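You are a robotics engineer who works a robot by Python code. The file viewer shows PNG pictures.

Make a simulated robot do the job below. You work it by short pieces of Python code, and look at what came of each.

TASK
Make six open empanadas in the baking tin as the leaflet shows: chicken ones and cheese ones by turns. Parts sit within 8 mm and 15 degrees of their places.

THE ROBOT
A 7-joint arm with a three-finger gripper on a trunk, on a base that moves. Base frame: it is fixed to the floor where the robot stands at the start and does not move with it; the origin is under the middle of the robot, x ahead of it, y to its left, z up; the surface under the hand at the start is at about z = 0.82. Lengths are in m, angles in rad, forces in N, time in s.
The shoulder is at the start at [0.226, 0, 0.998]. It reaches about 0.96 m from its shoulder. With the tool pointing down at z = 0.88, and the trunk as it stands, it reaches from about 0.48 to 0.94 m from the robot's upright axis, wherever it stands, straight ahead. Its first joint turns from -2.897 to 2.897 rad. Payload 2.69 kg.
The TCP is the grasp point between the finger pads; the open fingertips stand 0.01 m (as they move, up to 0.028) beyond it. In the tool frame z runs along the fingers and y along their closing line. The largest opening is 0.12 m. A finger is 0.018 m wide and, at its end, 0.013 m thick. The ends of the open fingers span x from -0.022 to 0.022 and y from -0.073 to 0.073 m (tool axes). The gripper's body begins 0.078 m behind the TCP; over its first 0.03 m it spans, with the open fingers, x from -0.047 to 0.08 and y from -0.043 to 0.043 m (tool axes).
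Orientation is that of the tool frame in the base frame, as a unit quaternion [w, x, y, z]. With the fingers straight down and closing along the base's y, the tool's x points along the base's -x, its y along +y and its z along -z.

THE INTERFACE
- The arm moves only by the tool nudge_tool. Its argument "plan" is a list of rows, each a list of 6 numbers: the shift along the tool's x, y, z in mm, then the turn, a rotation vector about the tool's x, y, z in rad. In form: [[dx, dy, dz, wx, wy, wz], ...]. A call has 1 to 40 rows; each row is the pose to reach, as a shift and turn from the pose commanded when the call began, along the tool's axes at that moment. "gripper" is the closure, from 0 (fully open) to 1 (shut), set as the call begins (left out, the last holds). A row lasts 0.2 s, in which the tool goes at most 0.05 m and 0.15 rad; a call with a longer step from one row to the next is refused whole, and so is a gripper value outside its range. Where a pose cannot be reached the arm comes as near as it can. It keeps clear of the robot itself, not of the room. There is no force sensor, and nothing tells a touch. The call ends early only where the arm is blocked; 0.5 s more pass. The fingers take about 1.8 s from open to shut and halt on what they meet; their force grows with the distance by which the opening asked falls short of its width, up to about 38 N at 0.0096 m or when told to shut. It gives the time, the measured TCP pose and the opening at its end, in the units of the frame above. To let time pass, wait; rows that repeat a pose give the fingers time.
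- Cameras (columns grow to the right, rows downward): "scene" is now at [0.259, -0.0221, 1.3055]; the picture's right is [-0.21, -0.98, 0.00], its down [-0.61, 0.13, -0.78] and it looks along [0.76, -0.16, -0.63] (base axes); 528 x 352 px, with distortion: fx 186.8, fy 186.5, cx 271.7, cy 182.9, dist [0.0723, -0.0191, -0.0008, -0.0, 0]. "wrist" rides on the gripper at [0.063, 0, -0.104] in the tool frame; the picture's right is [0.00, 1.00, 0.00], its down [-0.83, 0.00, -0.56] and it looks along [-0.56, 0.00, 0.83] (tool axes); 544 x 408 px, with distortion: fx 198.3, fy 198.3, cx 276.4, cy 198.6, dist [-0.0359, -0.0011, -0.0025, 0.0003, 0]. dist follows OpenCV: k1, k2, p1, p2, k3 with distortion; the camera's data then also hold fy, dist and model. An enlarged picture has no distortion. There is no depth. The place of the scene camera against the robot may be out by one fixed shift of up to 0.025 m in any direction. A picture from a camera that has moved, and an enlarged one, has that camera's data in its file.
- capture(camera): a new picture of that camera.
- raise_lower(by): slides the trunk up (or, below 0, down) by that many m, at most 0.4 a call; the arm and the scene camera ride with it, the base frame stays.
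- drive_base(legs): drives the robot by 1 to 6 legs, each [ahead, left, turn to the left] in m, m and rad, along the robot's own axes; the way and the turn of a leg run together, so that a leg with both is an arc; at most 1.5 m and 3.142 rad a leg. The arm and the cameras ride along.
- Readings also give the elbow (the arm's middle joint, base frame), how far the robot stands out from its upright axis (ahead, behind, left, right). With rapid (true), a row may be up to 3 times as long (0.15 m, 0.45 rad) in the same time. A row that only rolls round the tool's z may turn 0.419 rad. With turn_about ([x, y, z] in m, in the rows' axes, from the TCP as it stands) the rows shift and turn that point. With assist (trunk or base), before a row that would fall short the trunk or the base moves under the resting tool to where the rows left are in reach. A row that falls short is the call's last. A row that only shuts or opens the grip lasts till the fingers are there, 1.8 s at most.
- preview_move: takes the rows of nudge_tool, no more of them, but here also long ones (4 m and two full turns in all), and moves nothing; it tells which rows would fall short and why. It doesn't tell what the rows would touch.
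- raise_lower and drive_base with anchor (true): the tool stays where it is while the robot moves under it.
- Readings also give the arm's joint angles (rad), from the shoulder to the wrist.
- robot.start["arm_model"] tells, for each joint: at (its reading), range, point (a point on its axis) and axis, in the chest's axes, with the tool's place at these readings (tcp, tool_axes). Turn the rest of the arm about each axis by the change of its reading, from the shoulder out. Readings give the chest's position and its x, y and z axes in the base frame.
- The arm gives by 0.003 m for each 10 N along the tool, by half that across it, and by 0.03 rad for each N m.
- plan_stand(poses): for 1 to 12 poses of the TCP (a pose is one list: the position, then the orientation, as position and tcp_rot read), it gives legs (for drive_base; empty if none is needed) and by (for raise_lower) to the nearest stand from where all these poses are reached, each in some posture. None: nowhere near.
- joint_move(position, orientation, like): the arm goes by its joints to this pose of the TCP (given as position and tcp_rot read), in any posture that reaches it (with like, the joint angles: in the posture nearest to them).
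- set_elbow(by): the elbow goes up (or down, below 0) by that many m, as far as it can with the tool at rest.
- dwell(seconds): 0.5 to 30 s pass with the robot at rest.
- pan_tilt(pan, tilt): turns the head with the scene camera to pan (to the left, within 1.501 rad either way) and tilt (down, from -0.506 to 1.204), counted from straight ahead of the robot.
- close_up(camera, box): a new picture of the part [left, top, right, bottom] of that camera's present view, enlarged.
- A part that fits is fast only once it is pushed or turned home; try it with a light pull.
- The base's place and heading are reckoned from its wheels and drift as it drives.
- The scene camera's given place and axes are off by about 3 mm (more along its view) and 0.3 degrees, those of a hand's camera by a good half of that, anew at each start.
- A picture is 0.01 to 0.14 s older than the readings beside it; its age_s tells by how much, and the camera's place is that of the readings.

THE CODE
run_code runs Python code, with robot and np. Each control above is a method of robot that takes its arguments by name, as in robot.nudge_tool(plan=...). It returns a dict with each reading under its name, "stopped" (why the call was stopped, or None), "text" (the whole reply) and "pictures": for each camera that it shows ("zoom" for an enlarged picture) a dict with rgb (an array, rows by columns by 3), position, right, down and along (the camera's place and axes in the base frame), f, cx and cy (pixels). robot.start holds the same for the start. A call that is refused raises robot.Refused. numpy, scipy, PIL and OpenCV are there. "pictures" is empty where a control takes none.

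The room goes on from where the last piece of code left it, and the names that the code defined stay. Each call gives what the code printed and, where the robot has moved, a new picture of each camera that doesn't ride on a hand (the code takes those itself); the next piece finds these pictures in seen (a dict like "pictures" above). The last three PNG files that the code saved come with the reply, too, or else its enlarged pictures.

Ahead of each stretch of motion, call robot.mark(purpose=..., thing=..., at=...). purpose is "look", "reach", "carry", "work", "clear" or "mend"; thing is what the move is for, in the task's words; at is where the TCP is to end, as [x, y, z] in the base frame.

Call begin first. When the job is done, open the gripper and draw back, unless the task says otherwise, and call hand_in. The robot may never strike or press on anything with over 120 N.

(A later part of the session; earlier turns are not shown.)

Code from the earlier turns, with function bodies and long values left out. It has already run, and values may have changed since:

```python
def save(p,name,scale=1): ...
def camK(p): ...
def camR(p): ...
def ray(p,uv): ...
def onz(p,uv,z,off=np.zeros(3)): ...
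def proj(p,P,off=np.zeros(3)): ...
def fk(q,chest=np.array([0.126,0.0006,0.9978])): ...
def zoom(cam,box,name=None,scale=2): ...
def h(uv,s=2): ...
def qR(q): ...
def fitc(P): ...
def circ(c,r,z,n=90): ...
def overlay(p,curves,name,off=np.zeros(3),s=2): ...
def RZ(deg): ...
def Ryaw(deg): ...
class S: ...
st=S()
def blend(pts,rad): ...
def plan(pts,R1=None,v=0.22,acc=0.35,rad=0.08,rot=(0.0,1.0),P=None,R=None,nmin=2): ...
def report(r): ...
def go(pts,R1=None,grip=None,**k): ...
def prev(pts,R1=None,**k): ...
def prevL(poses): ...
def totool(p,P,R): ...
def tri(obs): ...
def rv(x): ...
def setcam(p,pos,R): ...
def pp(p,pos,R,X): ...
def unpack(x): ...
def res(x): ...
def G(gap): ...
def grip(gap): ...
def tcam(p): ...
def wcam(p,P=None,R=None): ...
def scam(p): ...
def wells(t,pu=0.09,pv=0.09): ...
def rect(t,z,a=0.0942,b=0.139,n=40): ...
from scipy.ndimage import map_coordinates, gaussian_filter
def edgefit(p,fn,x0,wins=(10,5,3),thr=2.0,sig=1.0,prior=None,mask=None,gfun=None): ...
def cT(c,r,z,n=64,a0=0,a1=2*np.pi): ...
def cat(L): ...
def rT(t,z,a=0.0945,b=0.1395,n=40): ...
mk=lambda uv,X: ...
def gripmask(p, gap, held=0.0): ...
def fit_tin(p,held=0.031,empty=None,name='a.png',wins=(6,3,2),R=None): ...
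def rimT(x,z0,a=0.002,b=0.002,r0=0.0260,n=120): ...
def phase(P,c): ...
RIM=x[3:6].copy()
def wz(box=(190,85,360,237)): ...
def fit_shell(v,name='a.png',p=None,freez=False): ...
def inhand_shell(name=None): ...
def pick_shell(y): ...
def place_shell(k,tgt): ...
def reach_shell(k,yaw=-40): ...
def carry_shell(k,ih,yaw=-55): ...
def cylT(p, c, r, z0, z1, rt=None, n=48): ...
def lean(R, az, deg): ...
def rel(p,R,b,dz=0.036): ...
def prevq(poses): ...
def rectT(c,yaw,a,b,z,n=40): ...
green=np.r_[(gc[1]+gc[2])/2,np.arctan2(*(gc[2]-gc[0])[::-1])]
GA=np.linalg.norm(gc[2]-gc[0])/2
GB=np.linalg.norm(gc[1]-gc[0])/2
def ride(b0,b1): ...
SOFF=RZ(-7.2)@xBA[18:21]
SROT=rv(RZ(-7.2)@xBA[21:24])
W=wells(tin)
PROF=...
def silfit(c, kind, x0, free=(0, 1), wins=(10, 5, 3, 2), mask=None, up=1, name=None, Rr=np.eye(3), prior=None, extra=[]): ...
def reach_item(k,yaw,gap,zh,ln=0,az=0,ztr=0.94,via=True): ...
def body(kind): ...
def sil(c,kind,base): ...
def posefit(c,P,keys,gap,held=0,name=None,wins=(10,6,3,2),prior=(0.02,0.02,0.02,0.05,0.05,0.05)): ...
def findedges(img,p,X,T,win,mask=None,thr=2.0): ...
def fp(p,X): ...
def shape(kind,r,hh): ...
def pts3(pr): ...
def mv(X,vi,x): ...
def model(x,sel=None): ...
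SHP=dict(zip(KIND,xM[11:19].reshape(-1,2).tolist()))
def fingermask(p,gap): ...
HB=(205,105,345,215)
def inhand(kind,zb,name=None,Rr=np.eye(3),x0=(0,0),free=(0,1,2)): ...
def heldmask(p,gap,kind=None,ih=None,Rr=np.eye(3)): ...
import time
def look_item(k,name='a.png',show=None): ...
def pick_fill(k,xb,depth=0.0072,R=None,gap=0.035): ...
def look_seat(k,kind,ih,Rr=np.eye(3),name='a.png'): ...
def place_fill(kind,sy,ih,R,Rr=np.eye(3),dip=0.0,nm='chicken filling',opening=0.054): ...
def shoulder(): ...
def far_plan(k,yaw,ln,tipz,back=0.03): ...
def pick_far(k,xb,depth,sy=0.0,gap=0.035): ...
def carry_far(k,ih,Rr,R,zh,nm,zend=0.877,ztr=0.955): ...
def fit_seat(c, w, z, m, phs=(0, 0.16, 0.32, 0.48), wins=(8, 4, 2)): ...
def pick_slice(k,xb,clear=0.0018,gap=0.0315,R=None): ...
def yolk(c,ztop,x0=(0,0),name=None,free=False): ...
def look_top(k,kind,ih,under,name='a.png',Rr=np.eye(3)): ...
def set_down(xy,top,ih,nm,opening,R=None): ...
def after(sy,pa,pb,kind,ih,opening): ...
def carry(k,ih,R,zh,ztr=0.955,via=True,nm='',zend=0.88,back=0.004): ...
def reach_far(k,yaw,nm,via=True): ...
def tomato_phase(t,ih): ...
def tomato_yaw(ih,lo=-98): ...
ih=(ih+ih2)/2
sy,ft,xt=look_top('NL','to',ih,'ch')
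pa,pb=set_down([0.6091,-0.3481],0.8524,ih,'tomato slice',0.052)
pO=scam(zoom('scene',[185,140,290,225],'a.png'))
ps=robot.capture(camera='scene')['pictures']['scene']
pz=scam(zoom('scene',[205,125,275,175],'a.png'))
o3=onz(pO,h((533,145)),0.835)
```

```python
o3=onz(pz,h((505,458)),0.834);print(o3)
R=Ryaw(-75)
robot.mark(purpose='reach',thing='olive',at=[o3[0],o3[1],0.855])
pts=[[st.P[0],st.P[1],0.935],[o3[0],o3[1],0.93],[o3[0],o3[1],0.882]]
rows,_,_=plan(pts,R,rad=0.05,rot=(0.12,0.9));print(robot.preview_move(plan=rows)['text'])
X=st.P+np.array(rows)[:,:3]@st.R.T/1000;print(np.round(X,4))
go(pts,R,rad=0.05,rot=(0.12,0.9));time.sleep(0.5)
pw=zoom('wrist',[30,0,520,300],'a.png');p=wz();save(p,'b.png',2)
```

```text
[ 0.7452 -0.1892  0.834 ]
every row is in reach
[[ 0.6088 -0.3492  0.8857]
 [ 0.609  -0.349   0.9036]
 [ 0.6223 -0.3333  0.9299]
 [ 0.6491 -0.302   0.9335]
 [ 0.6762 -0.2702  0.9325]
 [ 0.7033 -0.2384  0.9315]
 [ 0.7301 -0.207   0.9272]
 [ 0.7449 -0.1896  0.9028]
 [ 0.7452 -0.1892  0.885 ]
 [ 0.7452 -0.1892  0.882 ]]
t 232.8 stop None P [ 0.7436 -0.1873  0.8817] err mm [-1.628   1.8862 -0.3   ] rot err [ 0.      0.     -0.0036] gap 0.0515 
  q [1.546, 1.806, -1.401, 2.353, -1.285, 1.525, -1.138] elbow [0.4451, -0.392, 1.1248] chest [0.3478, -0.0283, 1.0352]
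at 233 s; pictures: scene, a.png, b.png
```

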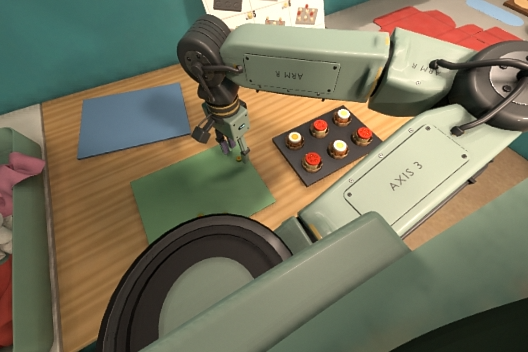

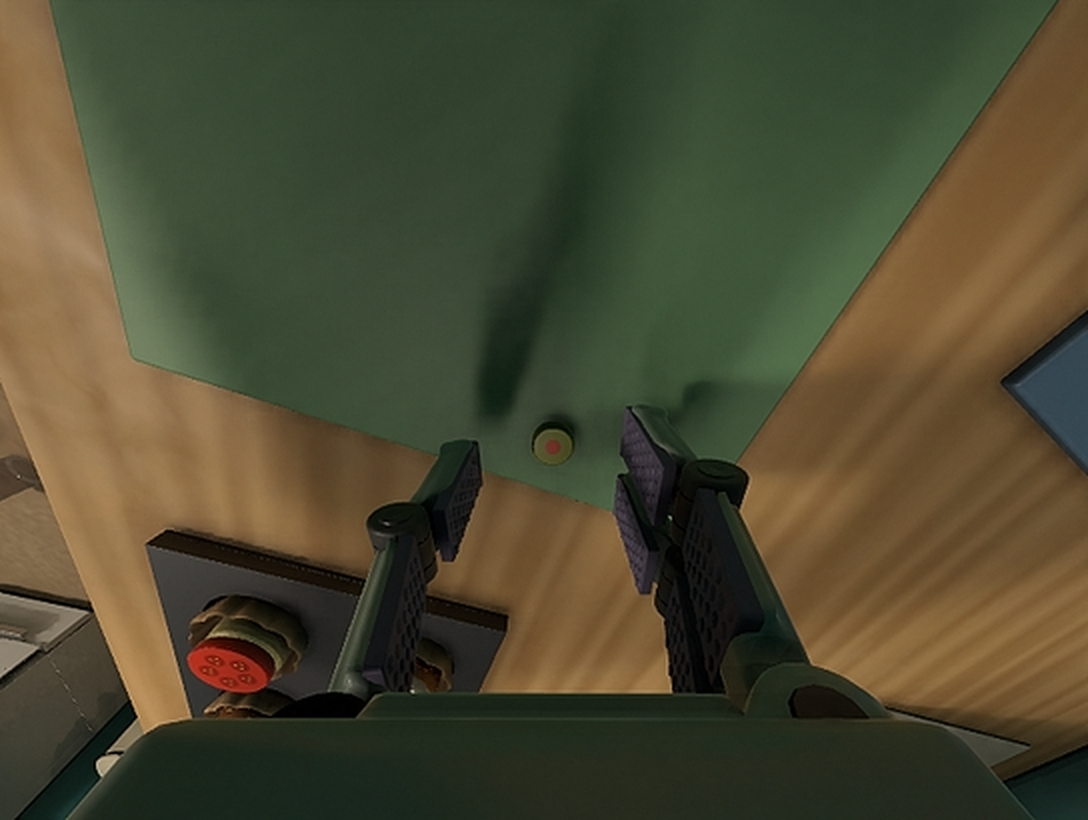

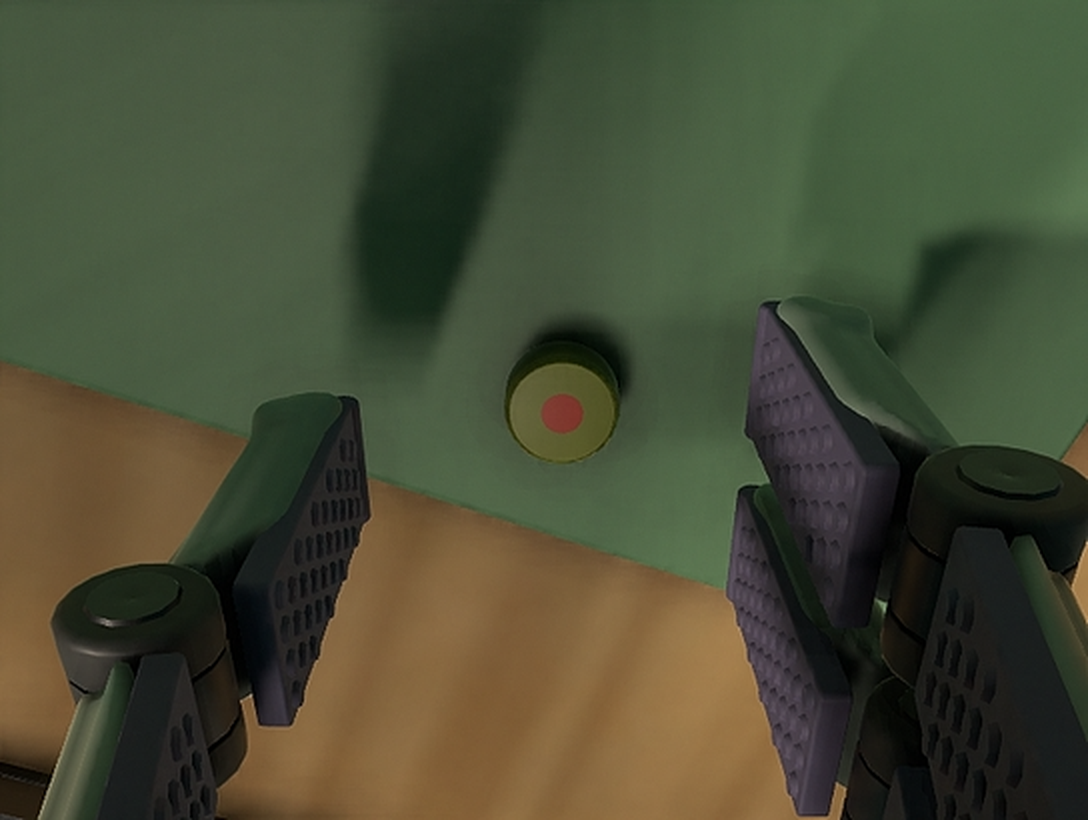

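```python
gm=lambda a,b:np.abs((a[...,0]-a[...,1])-(b[...,0]-b[...,1]))
def fit_green(p,x0,z0=0.825,wins=(12,6,3,2),name=None,free=True):
    c=wcam(p);m=gripmask(p,st.last['finger_gap'])
    fn=lambda y:rT(y[:3],y[3] if free else z0,GA,GB,150)
    mm=lambda uv,X:m(uv,X)&((X-np.array(c['position']))@np.array(c['along'])>0.03)
    y,i=edgefit(c,fn,np.r_[x0,z0] if free else np.array(x0),wins=wins,mask=mm,gfun=gm)
    if name: overlay(c,[fn(y)[0]],name)
    print('green',y,i);return y
def pim(c,ztop,x0,r=0.0028,name=None):
    # the red centre: centroid of the red patch
    uv0=proj(c,np.r_[x0[:2],ztop]);im=c['rgb'].astype(float);red=gaussian_filter(im[...,0]-im[...,1],0.7)
    yy,xx=np.mgrid[:im.shape[0],:im.shape[1]];near=np.hypot(xx-uv0[0],yy-uv0[1])<45
    mx=red[near].max();bg=0;m=near&(red>0.5*(mx+bg))
    X=onz(c,np.c_[xx[m],yy[m]].astype(float),ztop);cen=X.mean(0);rr=np.sqrt(2*((X[:,:2]-cen[:2])**2).sum(1).mean())
    return cen,rr
g=fit_green(pw,(0.7156,-0.0573,-0.0865),name='a.png')
c=wcam(p)
for z in (g[3]+0.008,g[3]+0.009,g[3]+0.010): print(z,pim(c,z,o3))
cen,_=pim(c,g[3]+0.009,o3)
x,i=silfit(c,'ol',np.r_[cen[:2],g[3]],free=(0,1,3),wins=(4,2),name='b.png',extra=[cen]);print(x,i)
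print(st.R.T@(x[:3]-st.P))
```

```text
green [ 0.7158 -0.0585 -0.0834  0.8266] {'n': 216, 'inl': 216, 'med': 0.01}
0.8345743268943454 (array([ 0.7469, -0.1903,  0.8346]), np.float64(0.003151008240756425))
0.8355743268943454 (array([ 0.7468, -0.1899,  0.8356]), np.float64(0.003130259271296039))
0.8365743268943454 (array([ 0.7467, -0.1895,  0.8366]), np.float64(0.0031095103018356552))
[ 0.7467 -0.1896  0.8266  1.0537] {'n': 94, 'inl': 73, 'med': 0.5}
[-0.0008  0.0013  0.0554]
at 233 s; pictures: a.png, b.png
```

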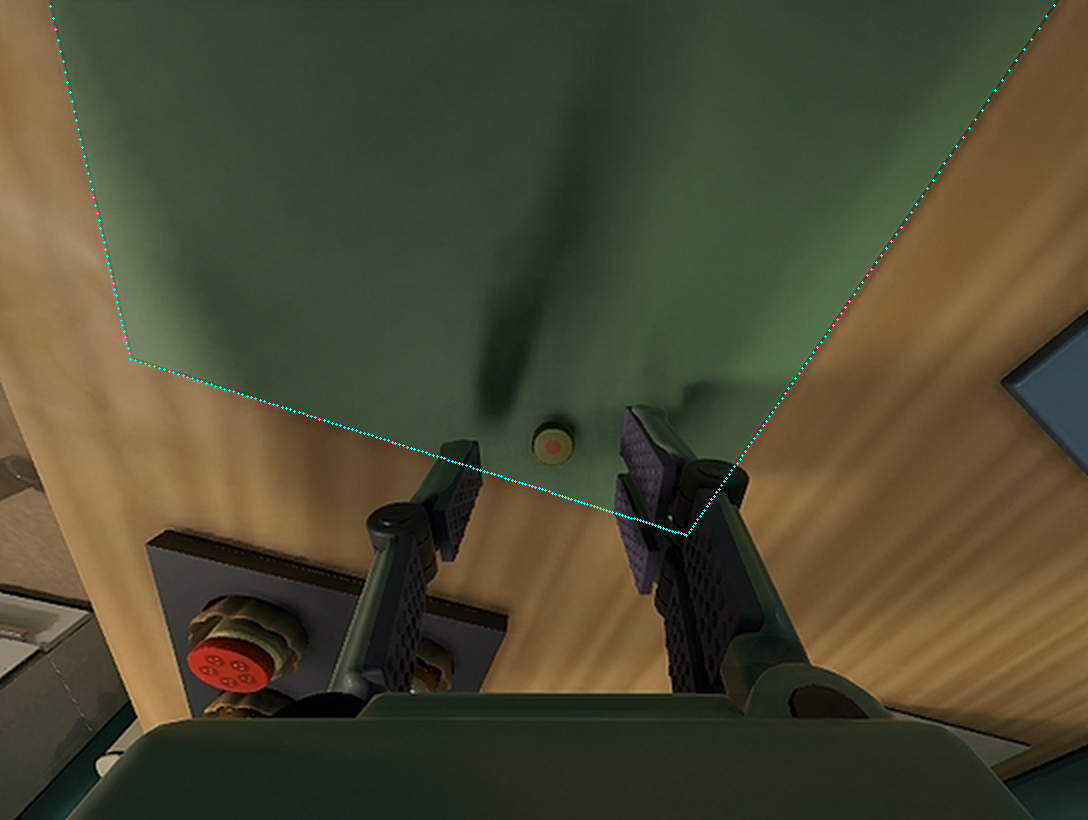

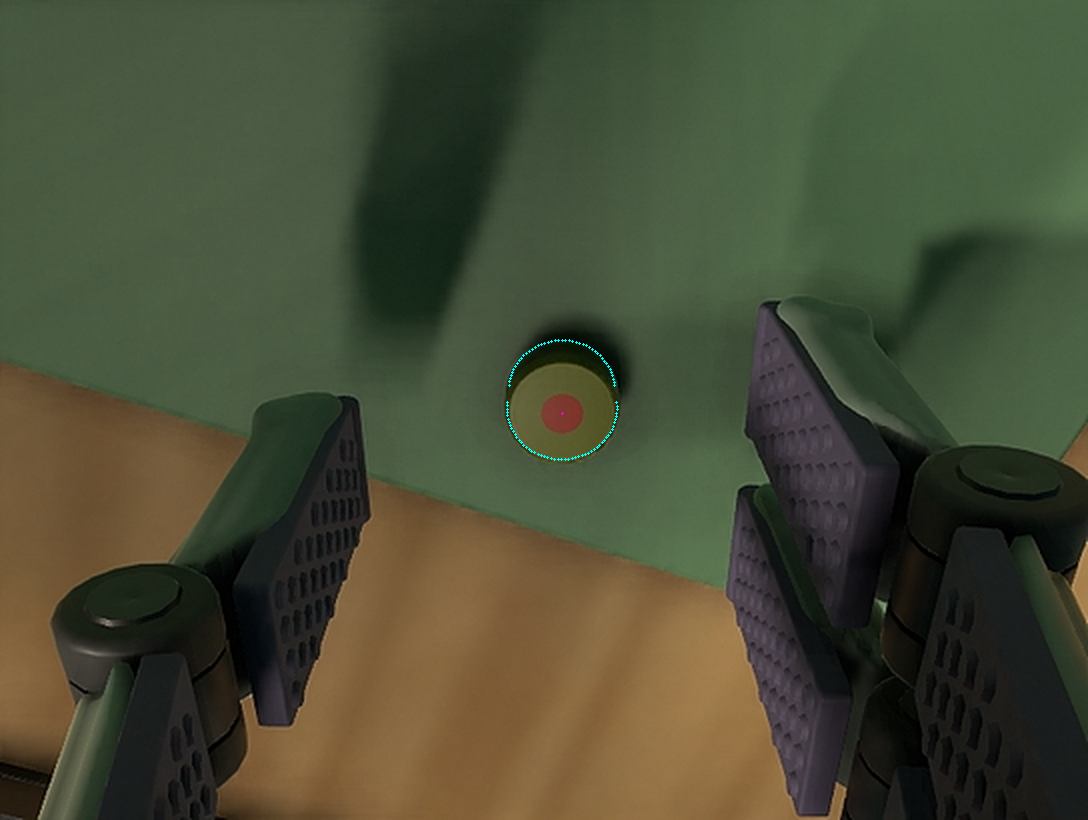

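```python
best=[]
for r_ in (0.0085,0.0088,0.009):
  for hh in (0.007,0.008,0.009):
    PROF['ol']=[(r_-0.0008,0),(r_,0.0008),(r_,hh-0.0008),(r_-0.0008,hh)]
    a,ia=silfit(c,'ol',np.r_[cen[:2],g[3]],free=(0,1),wins=(3,2))
    b,ib=silfit(pz,'ol',np.r_[o3[:2],0.825],free=(0,1),wins=(3,2))
    print(r_,hh,a[:2],ia,ib,(pim(c,g[3]+hh,o3)[0]-a[:3])[:2]*1000)
PROF['ol']=[(0.008,0),(0.0088,0.0008),(0.0088,0.0072),(0.008,0.008)];SHP['ol']=[0.0088,0.008]
xo=pim(c,g[3]+0.0082,o3)[0]
t=np.r_[xo[:2],g[3]+0.028+0.001];print(t)
go([[t[0],t[1],st.P[2]-0.009],t],grip=G(0.030),v=0.07,acc=0.13);time.sleep(0.3)
pw=zoom('wrist',[30,0,520,300]);g2=fit_green(pw,g[:3],g[3],wins=(6,3,2));print('tips over board',st.P[2]-0.028-g2[3])
p=wz(HB);tc=tcam(p);gp=st.last['finger_gap']/2
overlay(tc,[np.array([[a,-gp,0.028] for a in (-0.009,0.009)]+[[a,gp,0.028] for a in (-0.022,-0.004,0.004,0.022)]),cT((0,0),0.0088,st.P[2]-g2[3]-0.008)[0]],'a.png')
print(pim(tc,st.P[2]-g2[3]-0.008,(0,0)))
```

```text
0.0085 0.007 [ 0.7468 -0.1898] {'n': 90, 'inl': 55, 'med': 0.76} {'n': 97, 'inl': 70, 'med': 0.75} [ 0.2233 -0.8527]
0.0085 0.008 [ 0.7468 -0.1898] {'n': 92, 'inl': 73, 'med': 0.51} {'n': 97, 'inl': 95, 'med': 0.37} [ 0.1351 -0.5032]
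0.0085 0.009 [ 0.7471 -0.1897] {'n': 94, 'inl': 82, 'med': 0.35} {'n': 96, 'inl': 96, 'med': 0.21} [-0.3305 -0.1563]
0.0088 0.007 [ 0.7471 -0.1901] {'n': 93, 'inl': 83, 'med': 0.33} {'n': 96, 'inl': 92, 'med': 0.36} [-0.0233 -0.6144]
0.0088 0.008 [ 0.747  -0.1899] {'n': 95, 'inl': 78, 'med': 0.43} {'n': 97, 'inl': 96, 'med': 0.17} [-0.0796 -0.3324]
0.0088 0.009 [ 0.7468 -0.19  ] {'n': 89, 'inl': 79, 'med': 0.24} {'n': 98, 'inl': 83, 'med': 0.4} [-0.0147  0.1061]
0.009 0.007 [ 0.747  -0.1902] {'n': 94, 'inl': 78, 'med': 0.35} {'n': 96, 'inl': 88, 'med': 0.28} [ 0.0573 -0.4918]
0.009 0.008 [ 0.7469 -0.1902] {'n': 94, 'inl': 86, 'med': 0.23} {'n': 94, 'inl': 79, 'med': 0.35} [ 0.0424 -0.0711]
0.009 0.009 [ 0.7467 -0.1897] {'n': 97, 'inl': 71, 'med': 0.32} {'n': 83, 'inl': 66, 'med': 0.55} [ 0.109  -0.1302]
[ 0.7469 -0.1902  0.8556]
t 234.0 stop None P [ 0.746  -0.1903  0.8561] err mm [-0.9164 -0.1097  0.5257] rot err [-0.0016  0.0012 -0.0036] gap 0.0295 
  q [1.534, 1.78, -1.471, 2.358, -1.353, 1.494, -1.129] elbow [0.4471, -0.3933, 1.11] chest [0.3477, -0.0283, 1.0352]
green [ 0.7147 -0.0583 -0.0841  0.825 ] {'n': 167, 'inl': 167, 'med': 0.02}
tips over board 0.0025610801027468044
(array([ 0.0004, -0.0011,  0.0226]), np.float64(0.0031911032544433885))
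at 234 s; pictures: scene, a.png
```

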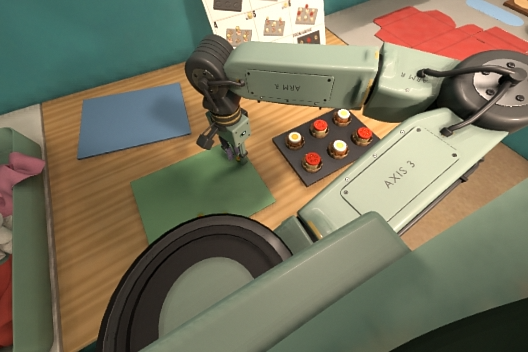

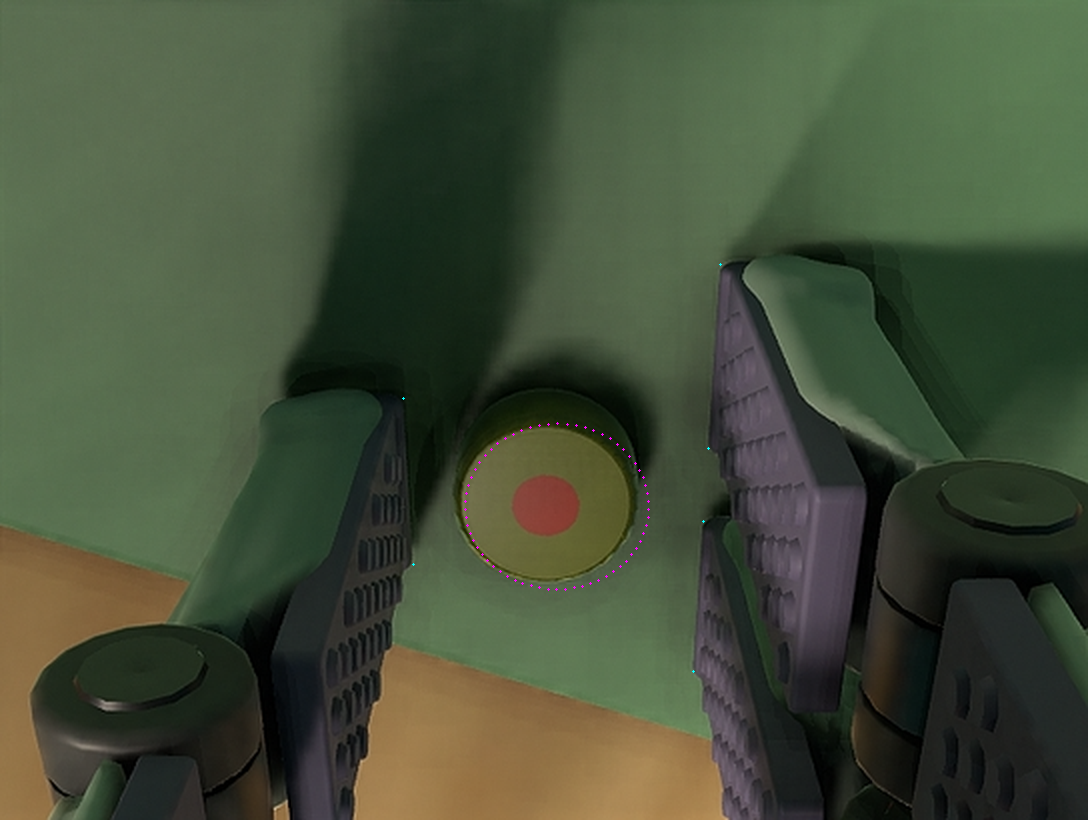

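```python
grip(0.012);time.sleep(0.3)
zb=st.P[2]-g2[3]
p=wz(HB);tc=tcam(p);gp=st.last['finger_gap']/2
cen,rr=pim(tc,zb-0.008,(0,0));print(cen,rr)
overlay(tc,[np.array([[a,-gp,0.028] for a in (-0.009,0.009)]+[[a,gp,0.028] for a in (-0.022,-0.004,0.004,0.022)]),cT(cen,0.0088,zb-0.008)[0]],'a.png')
ih=np.r_[cen[:2],zb];rr0=rr
```

```text
t 234.8 stop None P [ 0.7461 -0.1902  0.8561] err mm [-0.8164 -0.0097  0.5257] rot err [-0.0016  0.0012 -0.0036] gap 0.0172 
  q [1.534, 1.78, -1.471, 2.358, -1.353, 1.492, -1.129] elbow [0.4471, -0.3933, 1.11] chest [0.3478, -0.0283, 1.0352]
[0.0003 0.0004 0.0226] 0.0031905054540100437
at 235 s; pictures: scene, a.png
```

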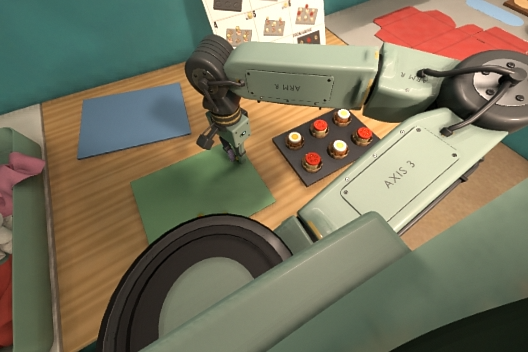

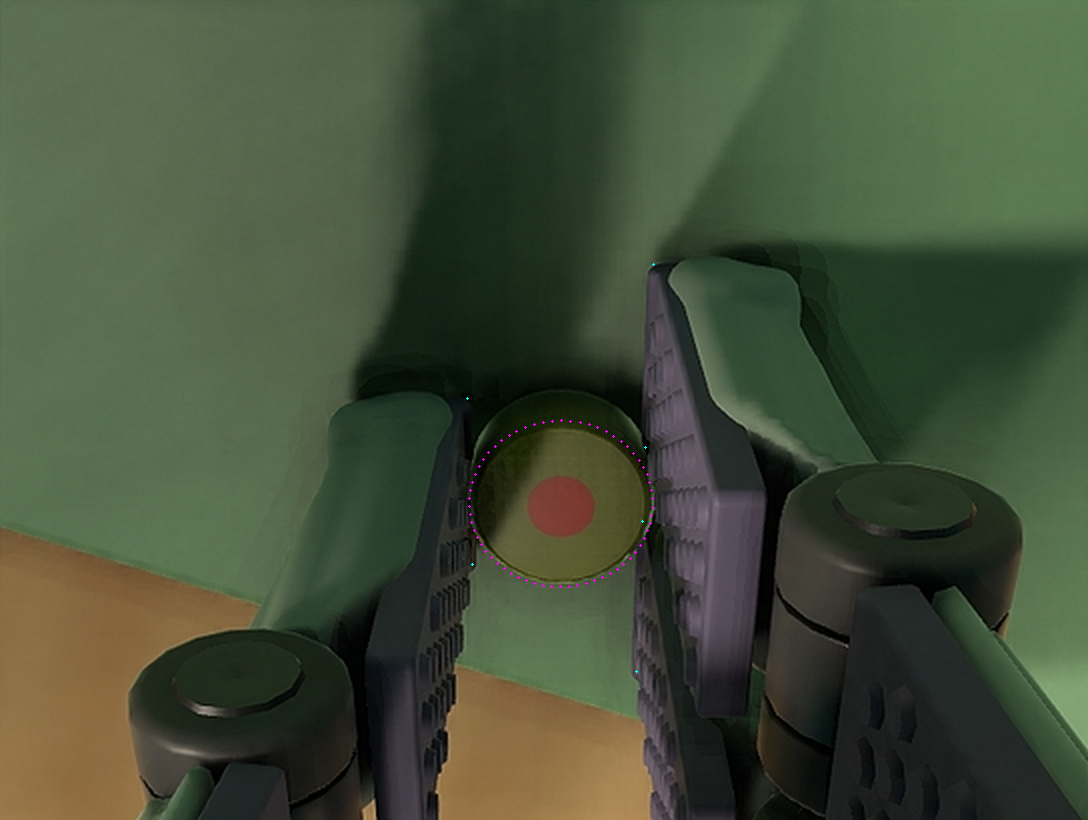

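```python
def carry_ol(k,R,ztr=0.935,zh=0.912,w=None,rot=(0.1,0.9)):
    w=(W[k] if w is None else w)-(R@ih)[:2]
    robot.mark(purpose='carry',thing='olive',at=[w[0],w[1],0.892])
    pts=[[st.P[0],st.P[1],ztr],[w[0],w[1],ztr+0.005],[w[0],w[1],zh]]
    rows,_,_=plan(pts,R,rad=0.06,rot=rot);tx=robot.preview_move(plan=rows)['text'];assert tx.startswith('every'),tx
    go(pts,R,rad=0.06,rot=rot)
def look_egg(k):
    sy,xt=look_seat(k,'ol',ih,name='b.png')
    gap=st.last['finger_gap'];p=wz();c=wcam(p);m=heldmask(p,gap,'ol',ih)
    top=sy[3]+0.0145
    e,i=silfit(c,'eg',np.r_[sy[:2],top-0.0085],free=(0,1),wins=(8,4,2),mask=m);print('egg',e,i,'off shell mm',(e[:2]-sy[:2])*1000)
    fn=lambda y:cT(y[:2],0.0102,top)
    y,j=edgefit(c,fn,e[:2],wins=(8,4,2),mask=m,gfun=lambda a,b:np.abs((a[...,0]-a[...,2])-(b[...,0]-b[...,2])));print('yolk',y,j,'off shell mm',(y-sy[:2])*1000,'off well',(y-wells(xt[:3])[k])*1000)
    overlay(c,[fn(y)[0],cT(e,0.0179,top-0.001)[0]],'a.png')
    cen,rr=pim(tcam(wz(HB)),ih[2]-0.008,ih);print('in hand',cen,rr,'was',ih,rr0)
    return np.r_[y,top],e,sy,xt,cen
carry_ol('FR',st.R)
ey,e,sy,xt,cen=look_egg('FR')
```

```text
t 237.8 stop None P [ 0.6768 -0.5358  0.9125] err mm [-2.2865  0.1925  0.5   ] rot err [-0.0016  0.0012 -0.0036] gap 0.0172 
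  q [1.808, 1.74, -1.452, 1.576, -1.401, 1.686, -2.168] elbow [0.3547, -0.3866, 1.1007] chest [0.3489, -0.0276, 1.0352]
tin [ 0.6434 -0.4415 -0.0906  0.8319] -5.19 {'n': 87, 'inl': 86, 'med': 0.22}
shell [ 0.6803 -0.5347 -0.1042] {'n': 39, 'inl': 39, 'med': 0.17} off well mm [0.1911 0.5572] free z [ 0.6803 -0.5347 -0.1021  0.8465] rim over tin 0.014625993439173368
egg [ 0.6801 -0.5363  0.8529  1.    ] {'n': 30, 'inl': 24, 'med': 0.51} off shell mm [-0.2127 -1.5704]
yolk [ 0.6802 -0.5338] {'n': 27, 'inl': 27, 'med': 0.11} off shell mm [-0.1469  0.9281] off well [0.0442 1.4853]
in hand [0.0003 0.0004 0.0226] 0.003198983843102867 was [0.0003 0.0004 0.0306] 0.0031905054540100437
at 238 s; pictures: scene, b.png, a.png
```

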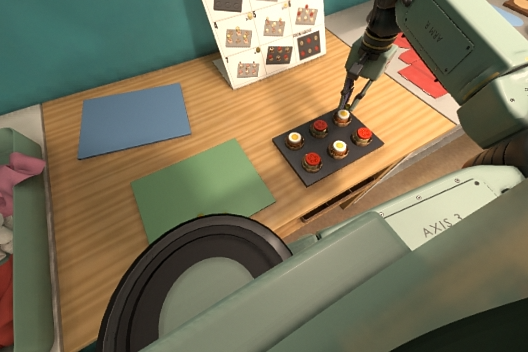

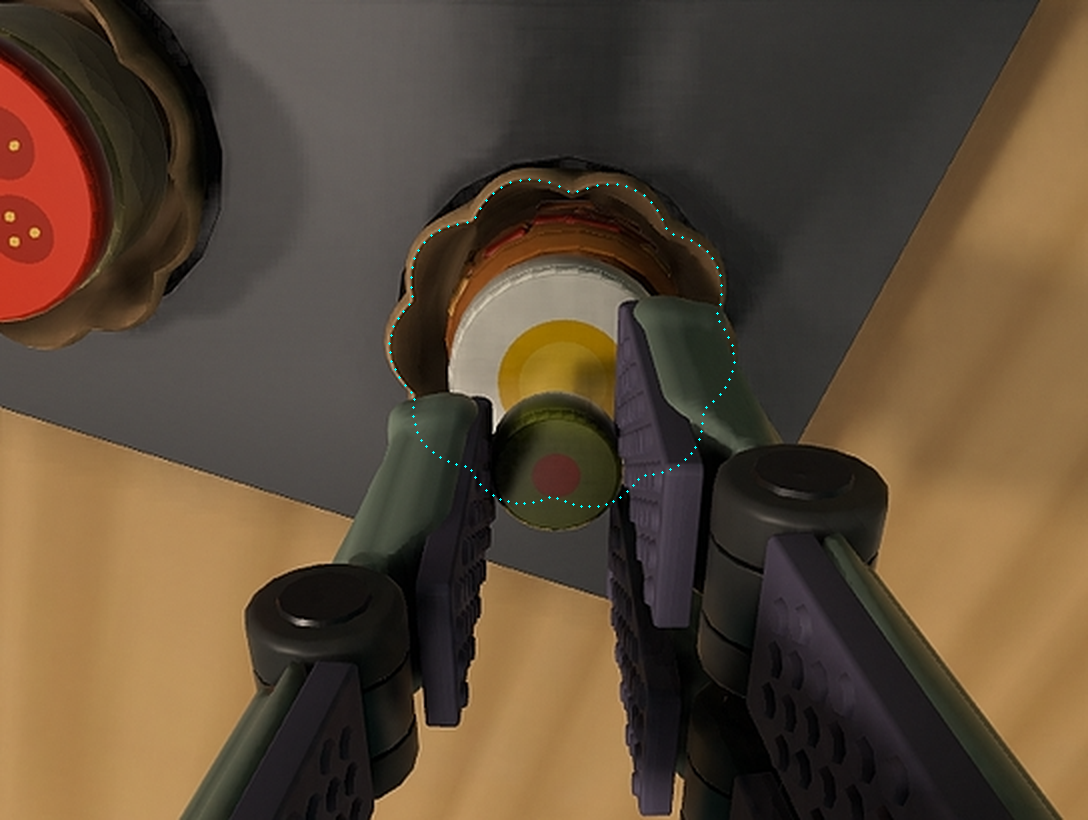

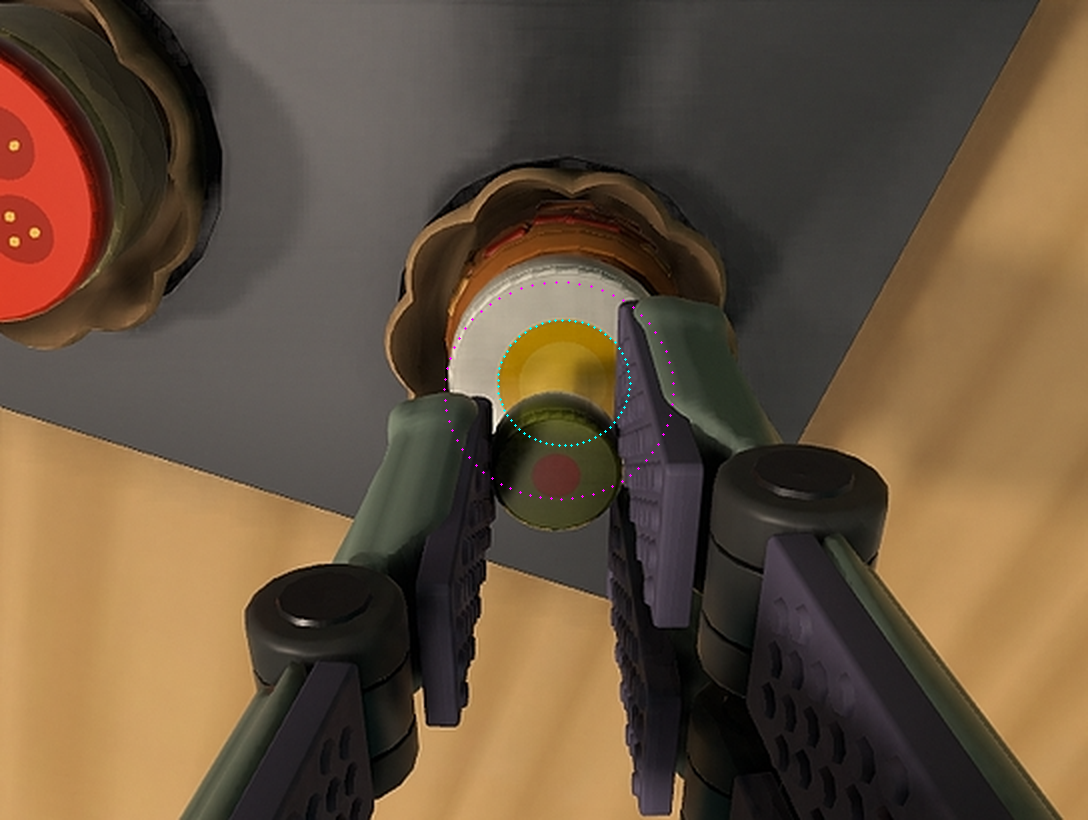

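```python
def put_ol(xy,top,opening=0.032):
    pa,pb=set_down(xy,top,ih,'olive',opening)
    a,ra=pim(tcam(pa),ih[2]-0.008,ih);b,rb=pim(tcam(pb),ih[2]-0.008,ih)
    print('olive in tool frame before/after',a,b,ra,rb)
    c=wcam(pb);m=heldmask(pb,opening,'ol',np.r_[b[:2],ih[2]])
    y3,i=fit_seat(c,sy[:2],sy[3]-0.001,m,phs=(sy[2],));y3,i=edgefit(c,lambda y:rimT(y,y[3],*RIM),np.r_[y3,sy[3]-0.001],wins=(2,2),mask=m)
    ol,_=pim(c,y3[3]+0.0145+0.008,st.P+st.R@b);print('shell',y3,i,'olive off shell mm',(ol[:2]-y3[:2])*1000,'base over egg at release mm',(st.P[2]-ih[2]-y3[3]-0.0145)*1000)
    save(pa,'a.png',2);save(pb,'b.png',2)
put_ol((0.6798,-0.5343),0.861)
```

```text
t 238.9 stop None P [ 0.6795 -0.5333  0.8917] err mm [-0.0287  1.3845  0.1389] rot err [ 0.      0.     -0.0036] gap 0.0172 
  q [1.812, 1.716, -1.478, 1.597, -1.424, 1.66, -2.155] elbow [0.3499, -0.3863, 1.0871] chest [0.3489, -0.0276, 1.0352]
t 239.7 stop None P [ 0.6795 -0.5333  0.8916] err mm [-0.0287  1.3845  0.0389] rot err [ 0.      0.     -0.0036] gap 0.0323 
  q [1.812, 1.716, -1.478, 1.597, -1.424, 1.66, -2.155] elbow [0.3499, -0.3863, 1.0871] chest [0.3489, -0.0276, 1.0352]
olive in tool frame before/after [0.0003 0.0004 0.0226] [0.0007 0.0003 0.0226] 0.0032031078720730715 0.0031338325830908894
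shell [ 0.6791 -0.5356 -0.1012  0.8463] {'n': 65, 'inl': 65, 'med': 0.21} olive off shell mm [0.509 1.579] base over egg at release mm 0.16074997551014486
at 240 s; pictures: scene, a.png, b.png
```

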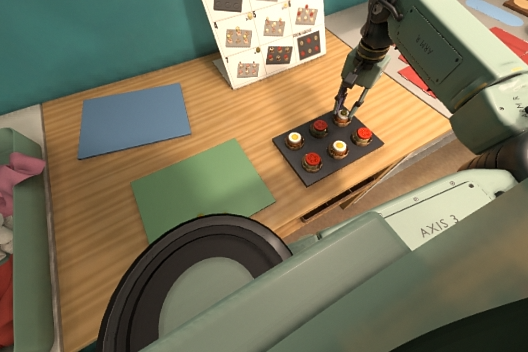

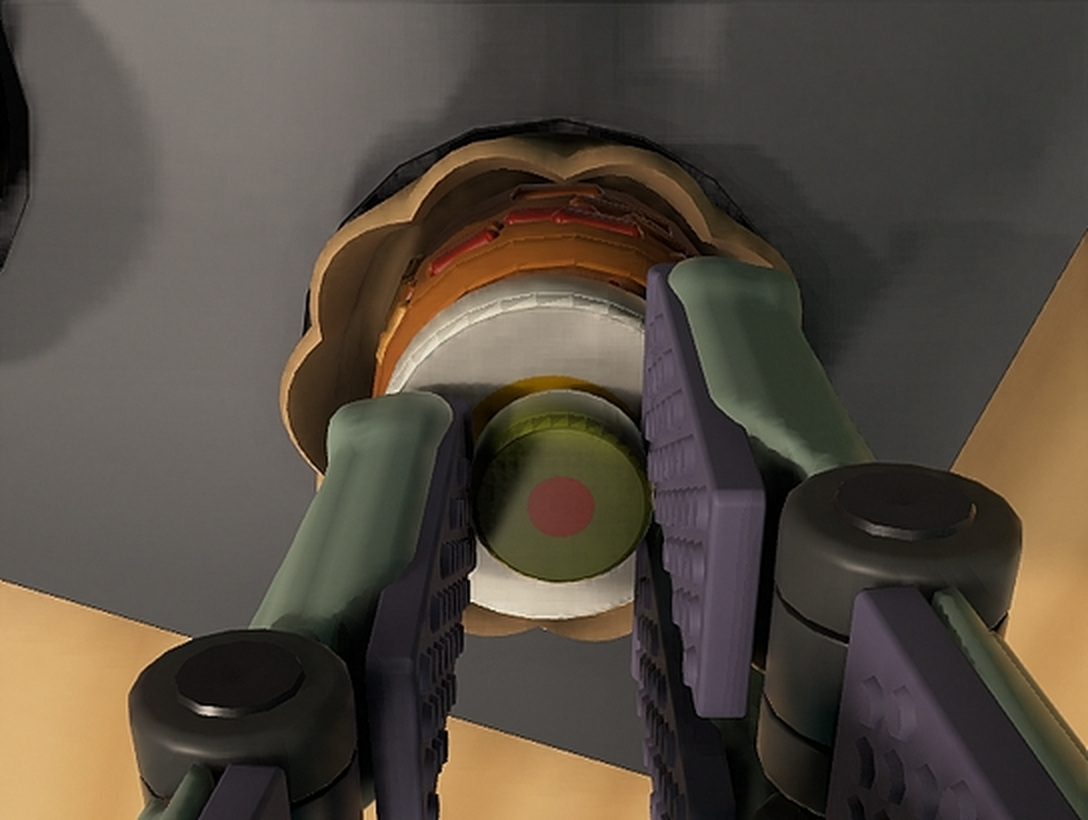

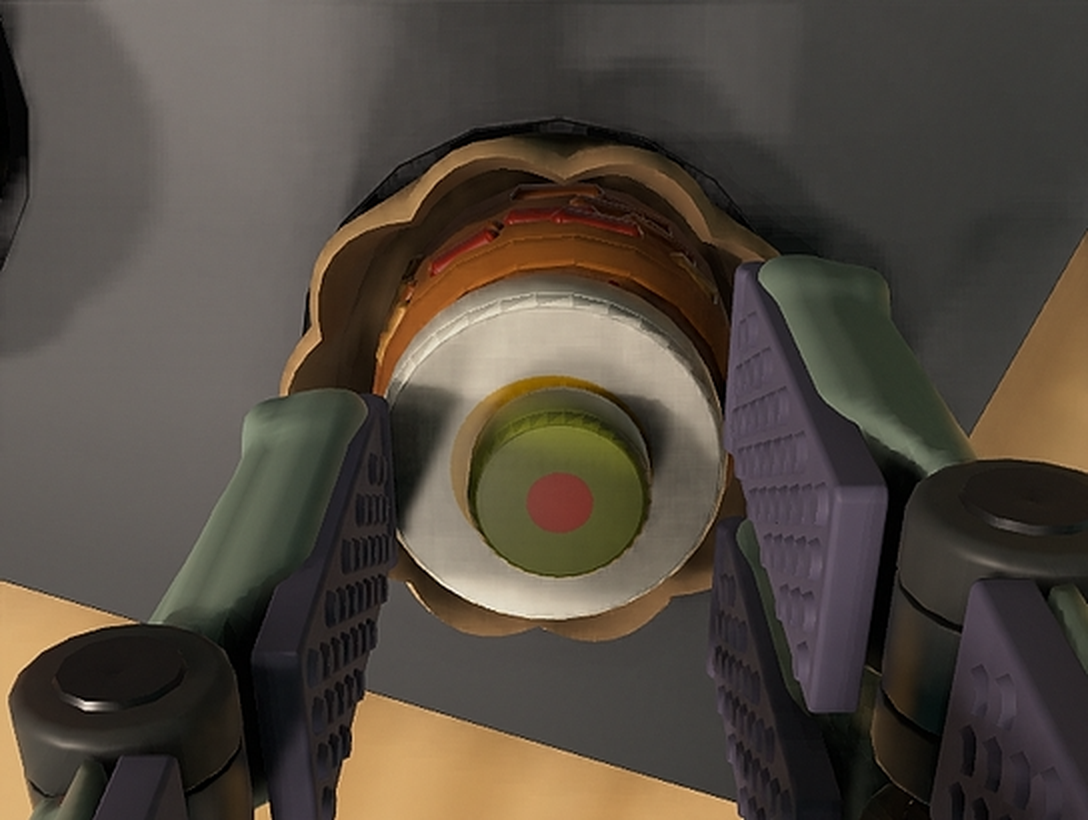

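```python
hd=-0.1262;o1=np.array([0.620,-0.072]);o2=np.array([0.651,-0.023])
for d in (0.12,0.15,0.18):
  s=d*np.array([np.cos(hd),np.sin(hd)])
  for yaw in (-75,-60):
    R=Ryaw(yaw)
    L=[([st.P[0],st.P[1],0.94],st.R),([*(o1+s),0.93],R),([*(o1+s),0.853],R),([*(o1+s),0.935],R),([*(W['NM']+s),0.94],R),([*(W['NM']+s),0.89],R),([*(W['NM']+s),0.94],R),([*(o2+s),0.93],R),([*(o2+s),0.853],R),([*(o2+s),0.935],R),([*(W['FL']+s),0.94],R),([*(W['FL']+s),0.89],R)]
    print(d,yaw,prevq(L))
print(st.last['text'])
```

```text
0.12 -75 ok
0.12 -60 ok
0.15 -75 ok
0.15 -60 ok
0.18 -75 ok
0.18 -60 ok
clock: 239.7
position: [0.6795, -0.5333, 0.8916]
tcp_rot: [0.0, 0.61, 0.792, 0.0]
finger_gap: 0.0323
joint angles: [1.812, 1.716, -1.478, 1.597, -1.424, 1.66, -2.155]
elbow: [0.3499, -0.3863, 1.0871]
joints allow a turn about the tool's z of: [3.84, -0.873]
trunk travel left (down, up): [-0.612, 0.002]
robot x, y, heading: [0.2228, -0.0122, -0.129]
stands out: [0.568, 0.306, 0.306, 0.509]
chest position: [0.3489, -0.0276, 1.0352]
chest axes: [[0.992, -0.1262, 0.0], [0.1262, 0.992, 0.0], [0.0, 0.0, 1.0]]
head pan, tilt: [-0.501, 1.1]
at 240 s; pictures: scene
```

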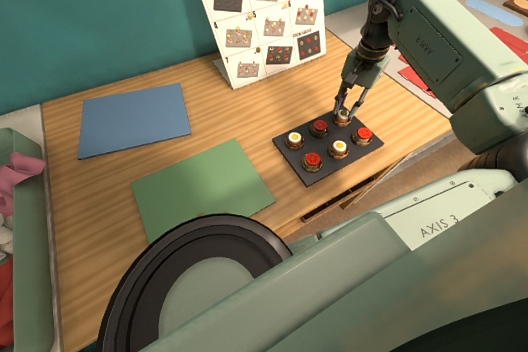

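```python
d=0.16;s=d*np.array([np.cos(hd),np.sin(hd)])
robot.mark(purpose='reach',thing='olive',at=[o1[0],o1[1],0.855])
t=o1+s
pts=[[st.P[0],st.P[1],0.945],[t[0]-0.012,t[1]-0.06,0.925],[t[0],t[1],0.895]]
rows,_,_=plan(pts,st.R,rad=0.05);tx=robot.preview_move(plan=rows)['text'];assert tx.startswith('every'),tx
go(pts,rad=0.05)
r0=st.last
r1=robot.drive_base(legs=[[-d,0,0]]);print(r1['text'])
def chest(r): return np.array(r['chest position']),np.array(r['chest axes']).T
c0,A0=chest(r0);c1,A1=chest(r1)
dyaw=np.degrees(np.arctan2(A1[1,0],A1[0,0])-np.arctan2(A0[1,0],A0[0,0]));M=RZ(dyaw)
Pn=c1+M@(st.P-c0);print(dyaw,Pn,r1['position'],np.array(r0['position'])-st.P)
time.sleep(0.5)
pw=zoom('wrist',[30,0,520,300],'a.png');p=wz();save(p,'b.png',2)
```

```text
t 243.2 stop None P [ 0.7791 -0.0925  0.8955] err mm [ 0.3724 -0.3616  0.5   ] rot err [-0.0016  0.0012 -0.0036] gap 0.0323 
  q [1.251, 1.902, -1.398, 2.327, -1.213, 1.468, -0.869] elbow [0.546, -0.3637, 1.1553] chest [0.3481, -0.0272, 1.0338]
clock: 244.8
position: [0.6229, -0.071, 0.8956]
tcp_rot: [0.001, 0.61, 0.792, 0.0]
finger_gap: 0.0323
joint angles: [1.251, 1.901, -1.398, 2.327, -1.213, 1.468, -0.869]
elbow: [0.3892, -0.3476, 1.1548]
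trunk travel left (down, up): [-0.611, 0.002]
robot x, y, heading: [0.0689, 0.0081, -0.126]
stands out: [0.611, 0.306, 0.306, 0.382]
chest position: [0.1894, -0.0068, 1.0347]
chest axes: [[0.9921, -0.1255, 0.0004], [0.1255, 0.9921, 0.0], [-0.0004, 0.0001, 1.0]]
head pan, tilt: [-0.501, 1.1]
0.04050920261951007 [ 0.6201 -0.0714  0.8959] [0.6229, -0.071, 0.8956] [ 0.0004 -0.0004  0.0005]
at 245 s; pictures: scene, a.png, b.png
```

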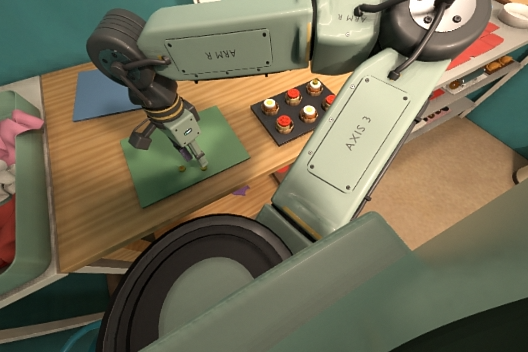

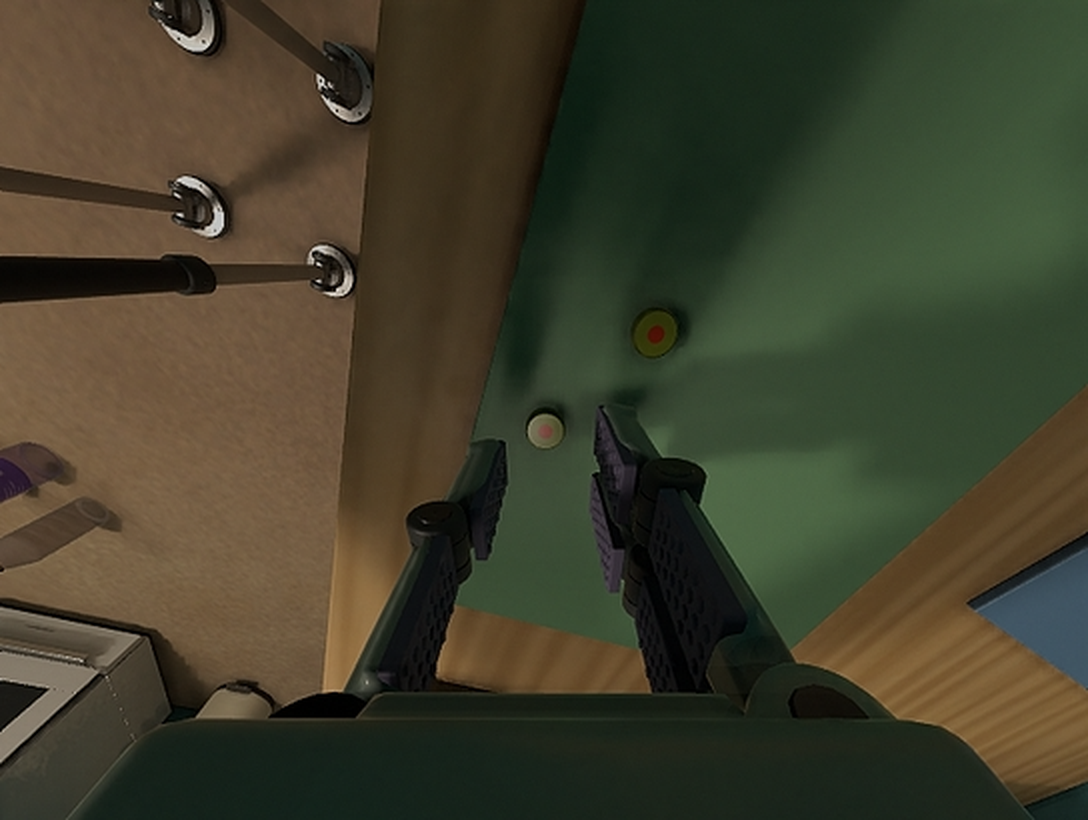

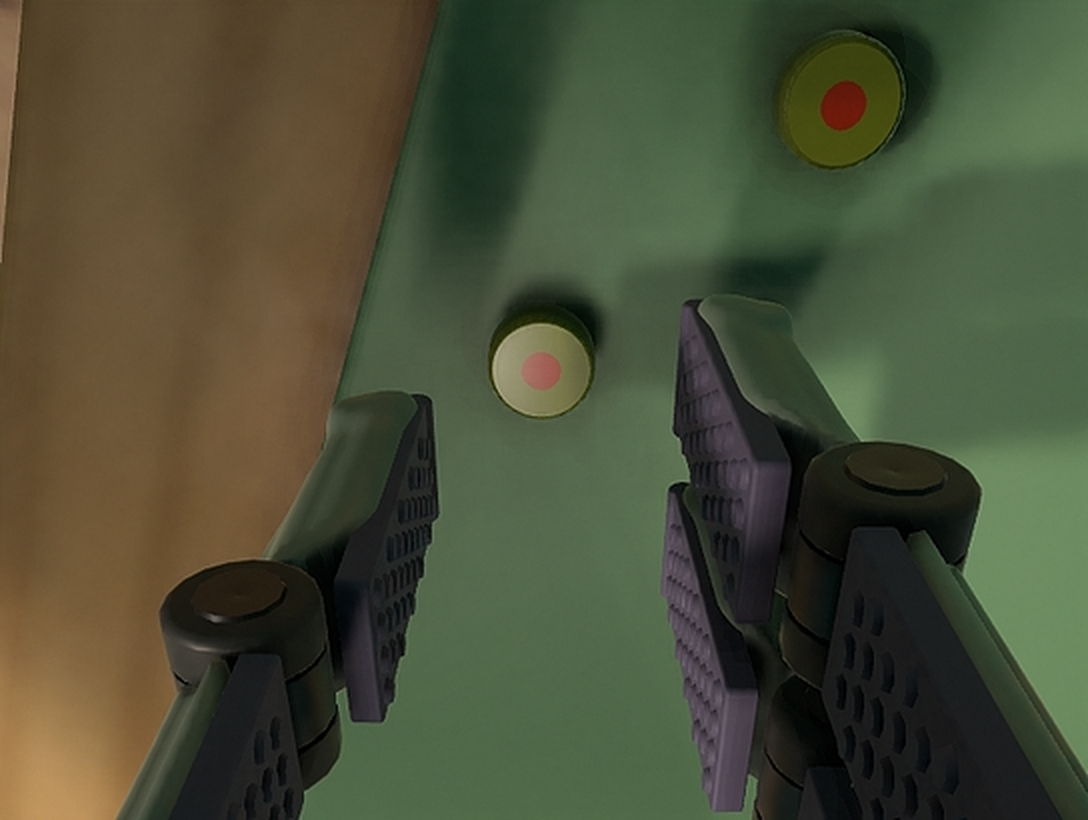

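```python
st.P=np.r_[Pn[:2],0.895];st.R=M@st.R;st.last=r1
g=fit_green(pw,(0.7152,-0.0584,-0.0838),name='a.png')
c=wcam(p);xo,rr=pim(c,g[3]+0.0082,o1);xo2,rr2=pim(c,g[3]+0.0082,o2);print(xo,rr,xo2,rr2)
print(st.R.T@(xo-st.P),st.R.T@(xo2-xo))
overlay(c,[cT(xo,0.0088,xo[2]-0.001)[0],cT(xo2,0.0088,xo[2]-0.001)[0]],'b.png')
save(zoom('scene',[240,65,350,155]),'c.png',2)
```

```text
green [ 0.7124 -0.0567 -0.0855  0.8254] {'n': 170, 'inl': 170, 'med': 0.12}
[ 0.6182 -0.0719  0.8336] 0.0031212337697832547 [ 0.6497 -0.0223  0.8336] 0.0031194296723210547
[-0.     -0.0019  0.0614] [ 0.0398  0.0433 -0.    ]
at 245 s; pictures: a.png, b.png, c.png
```

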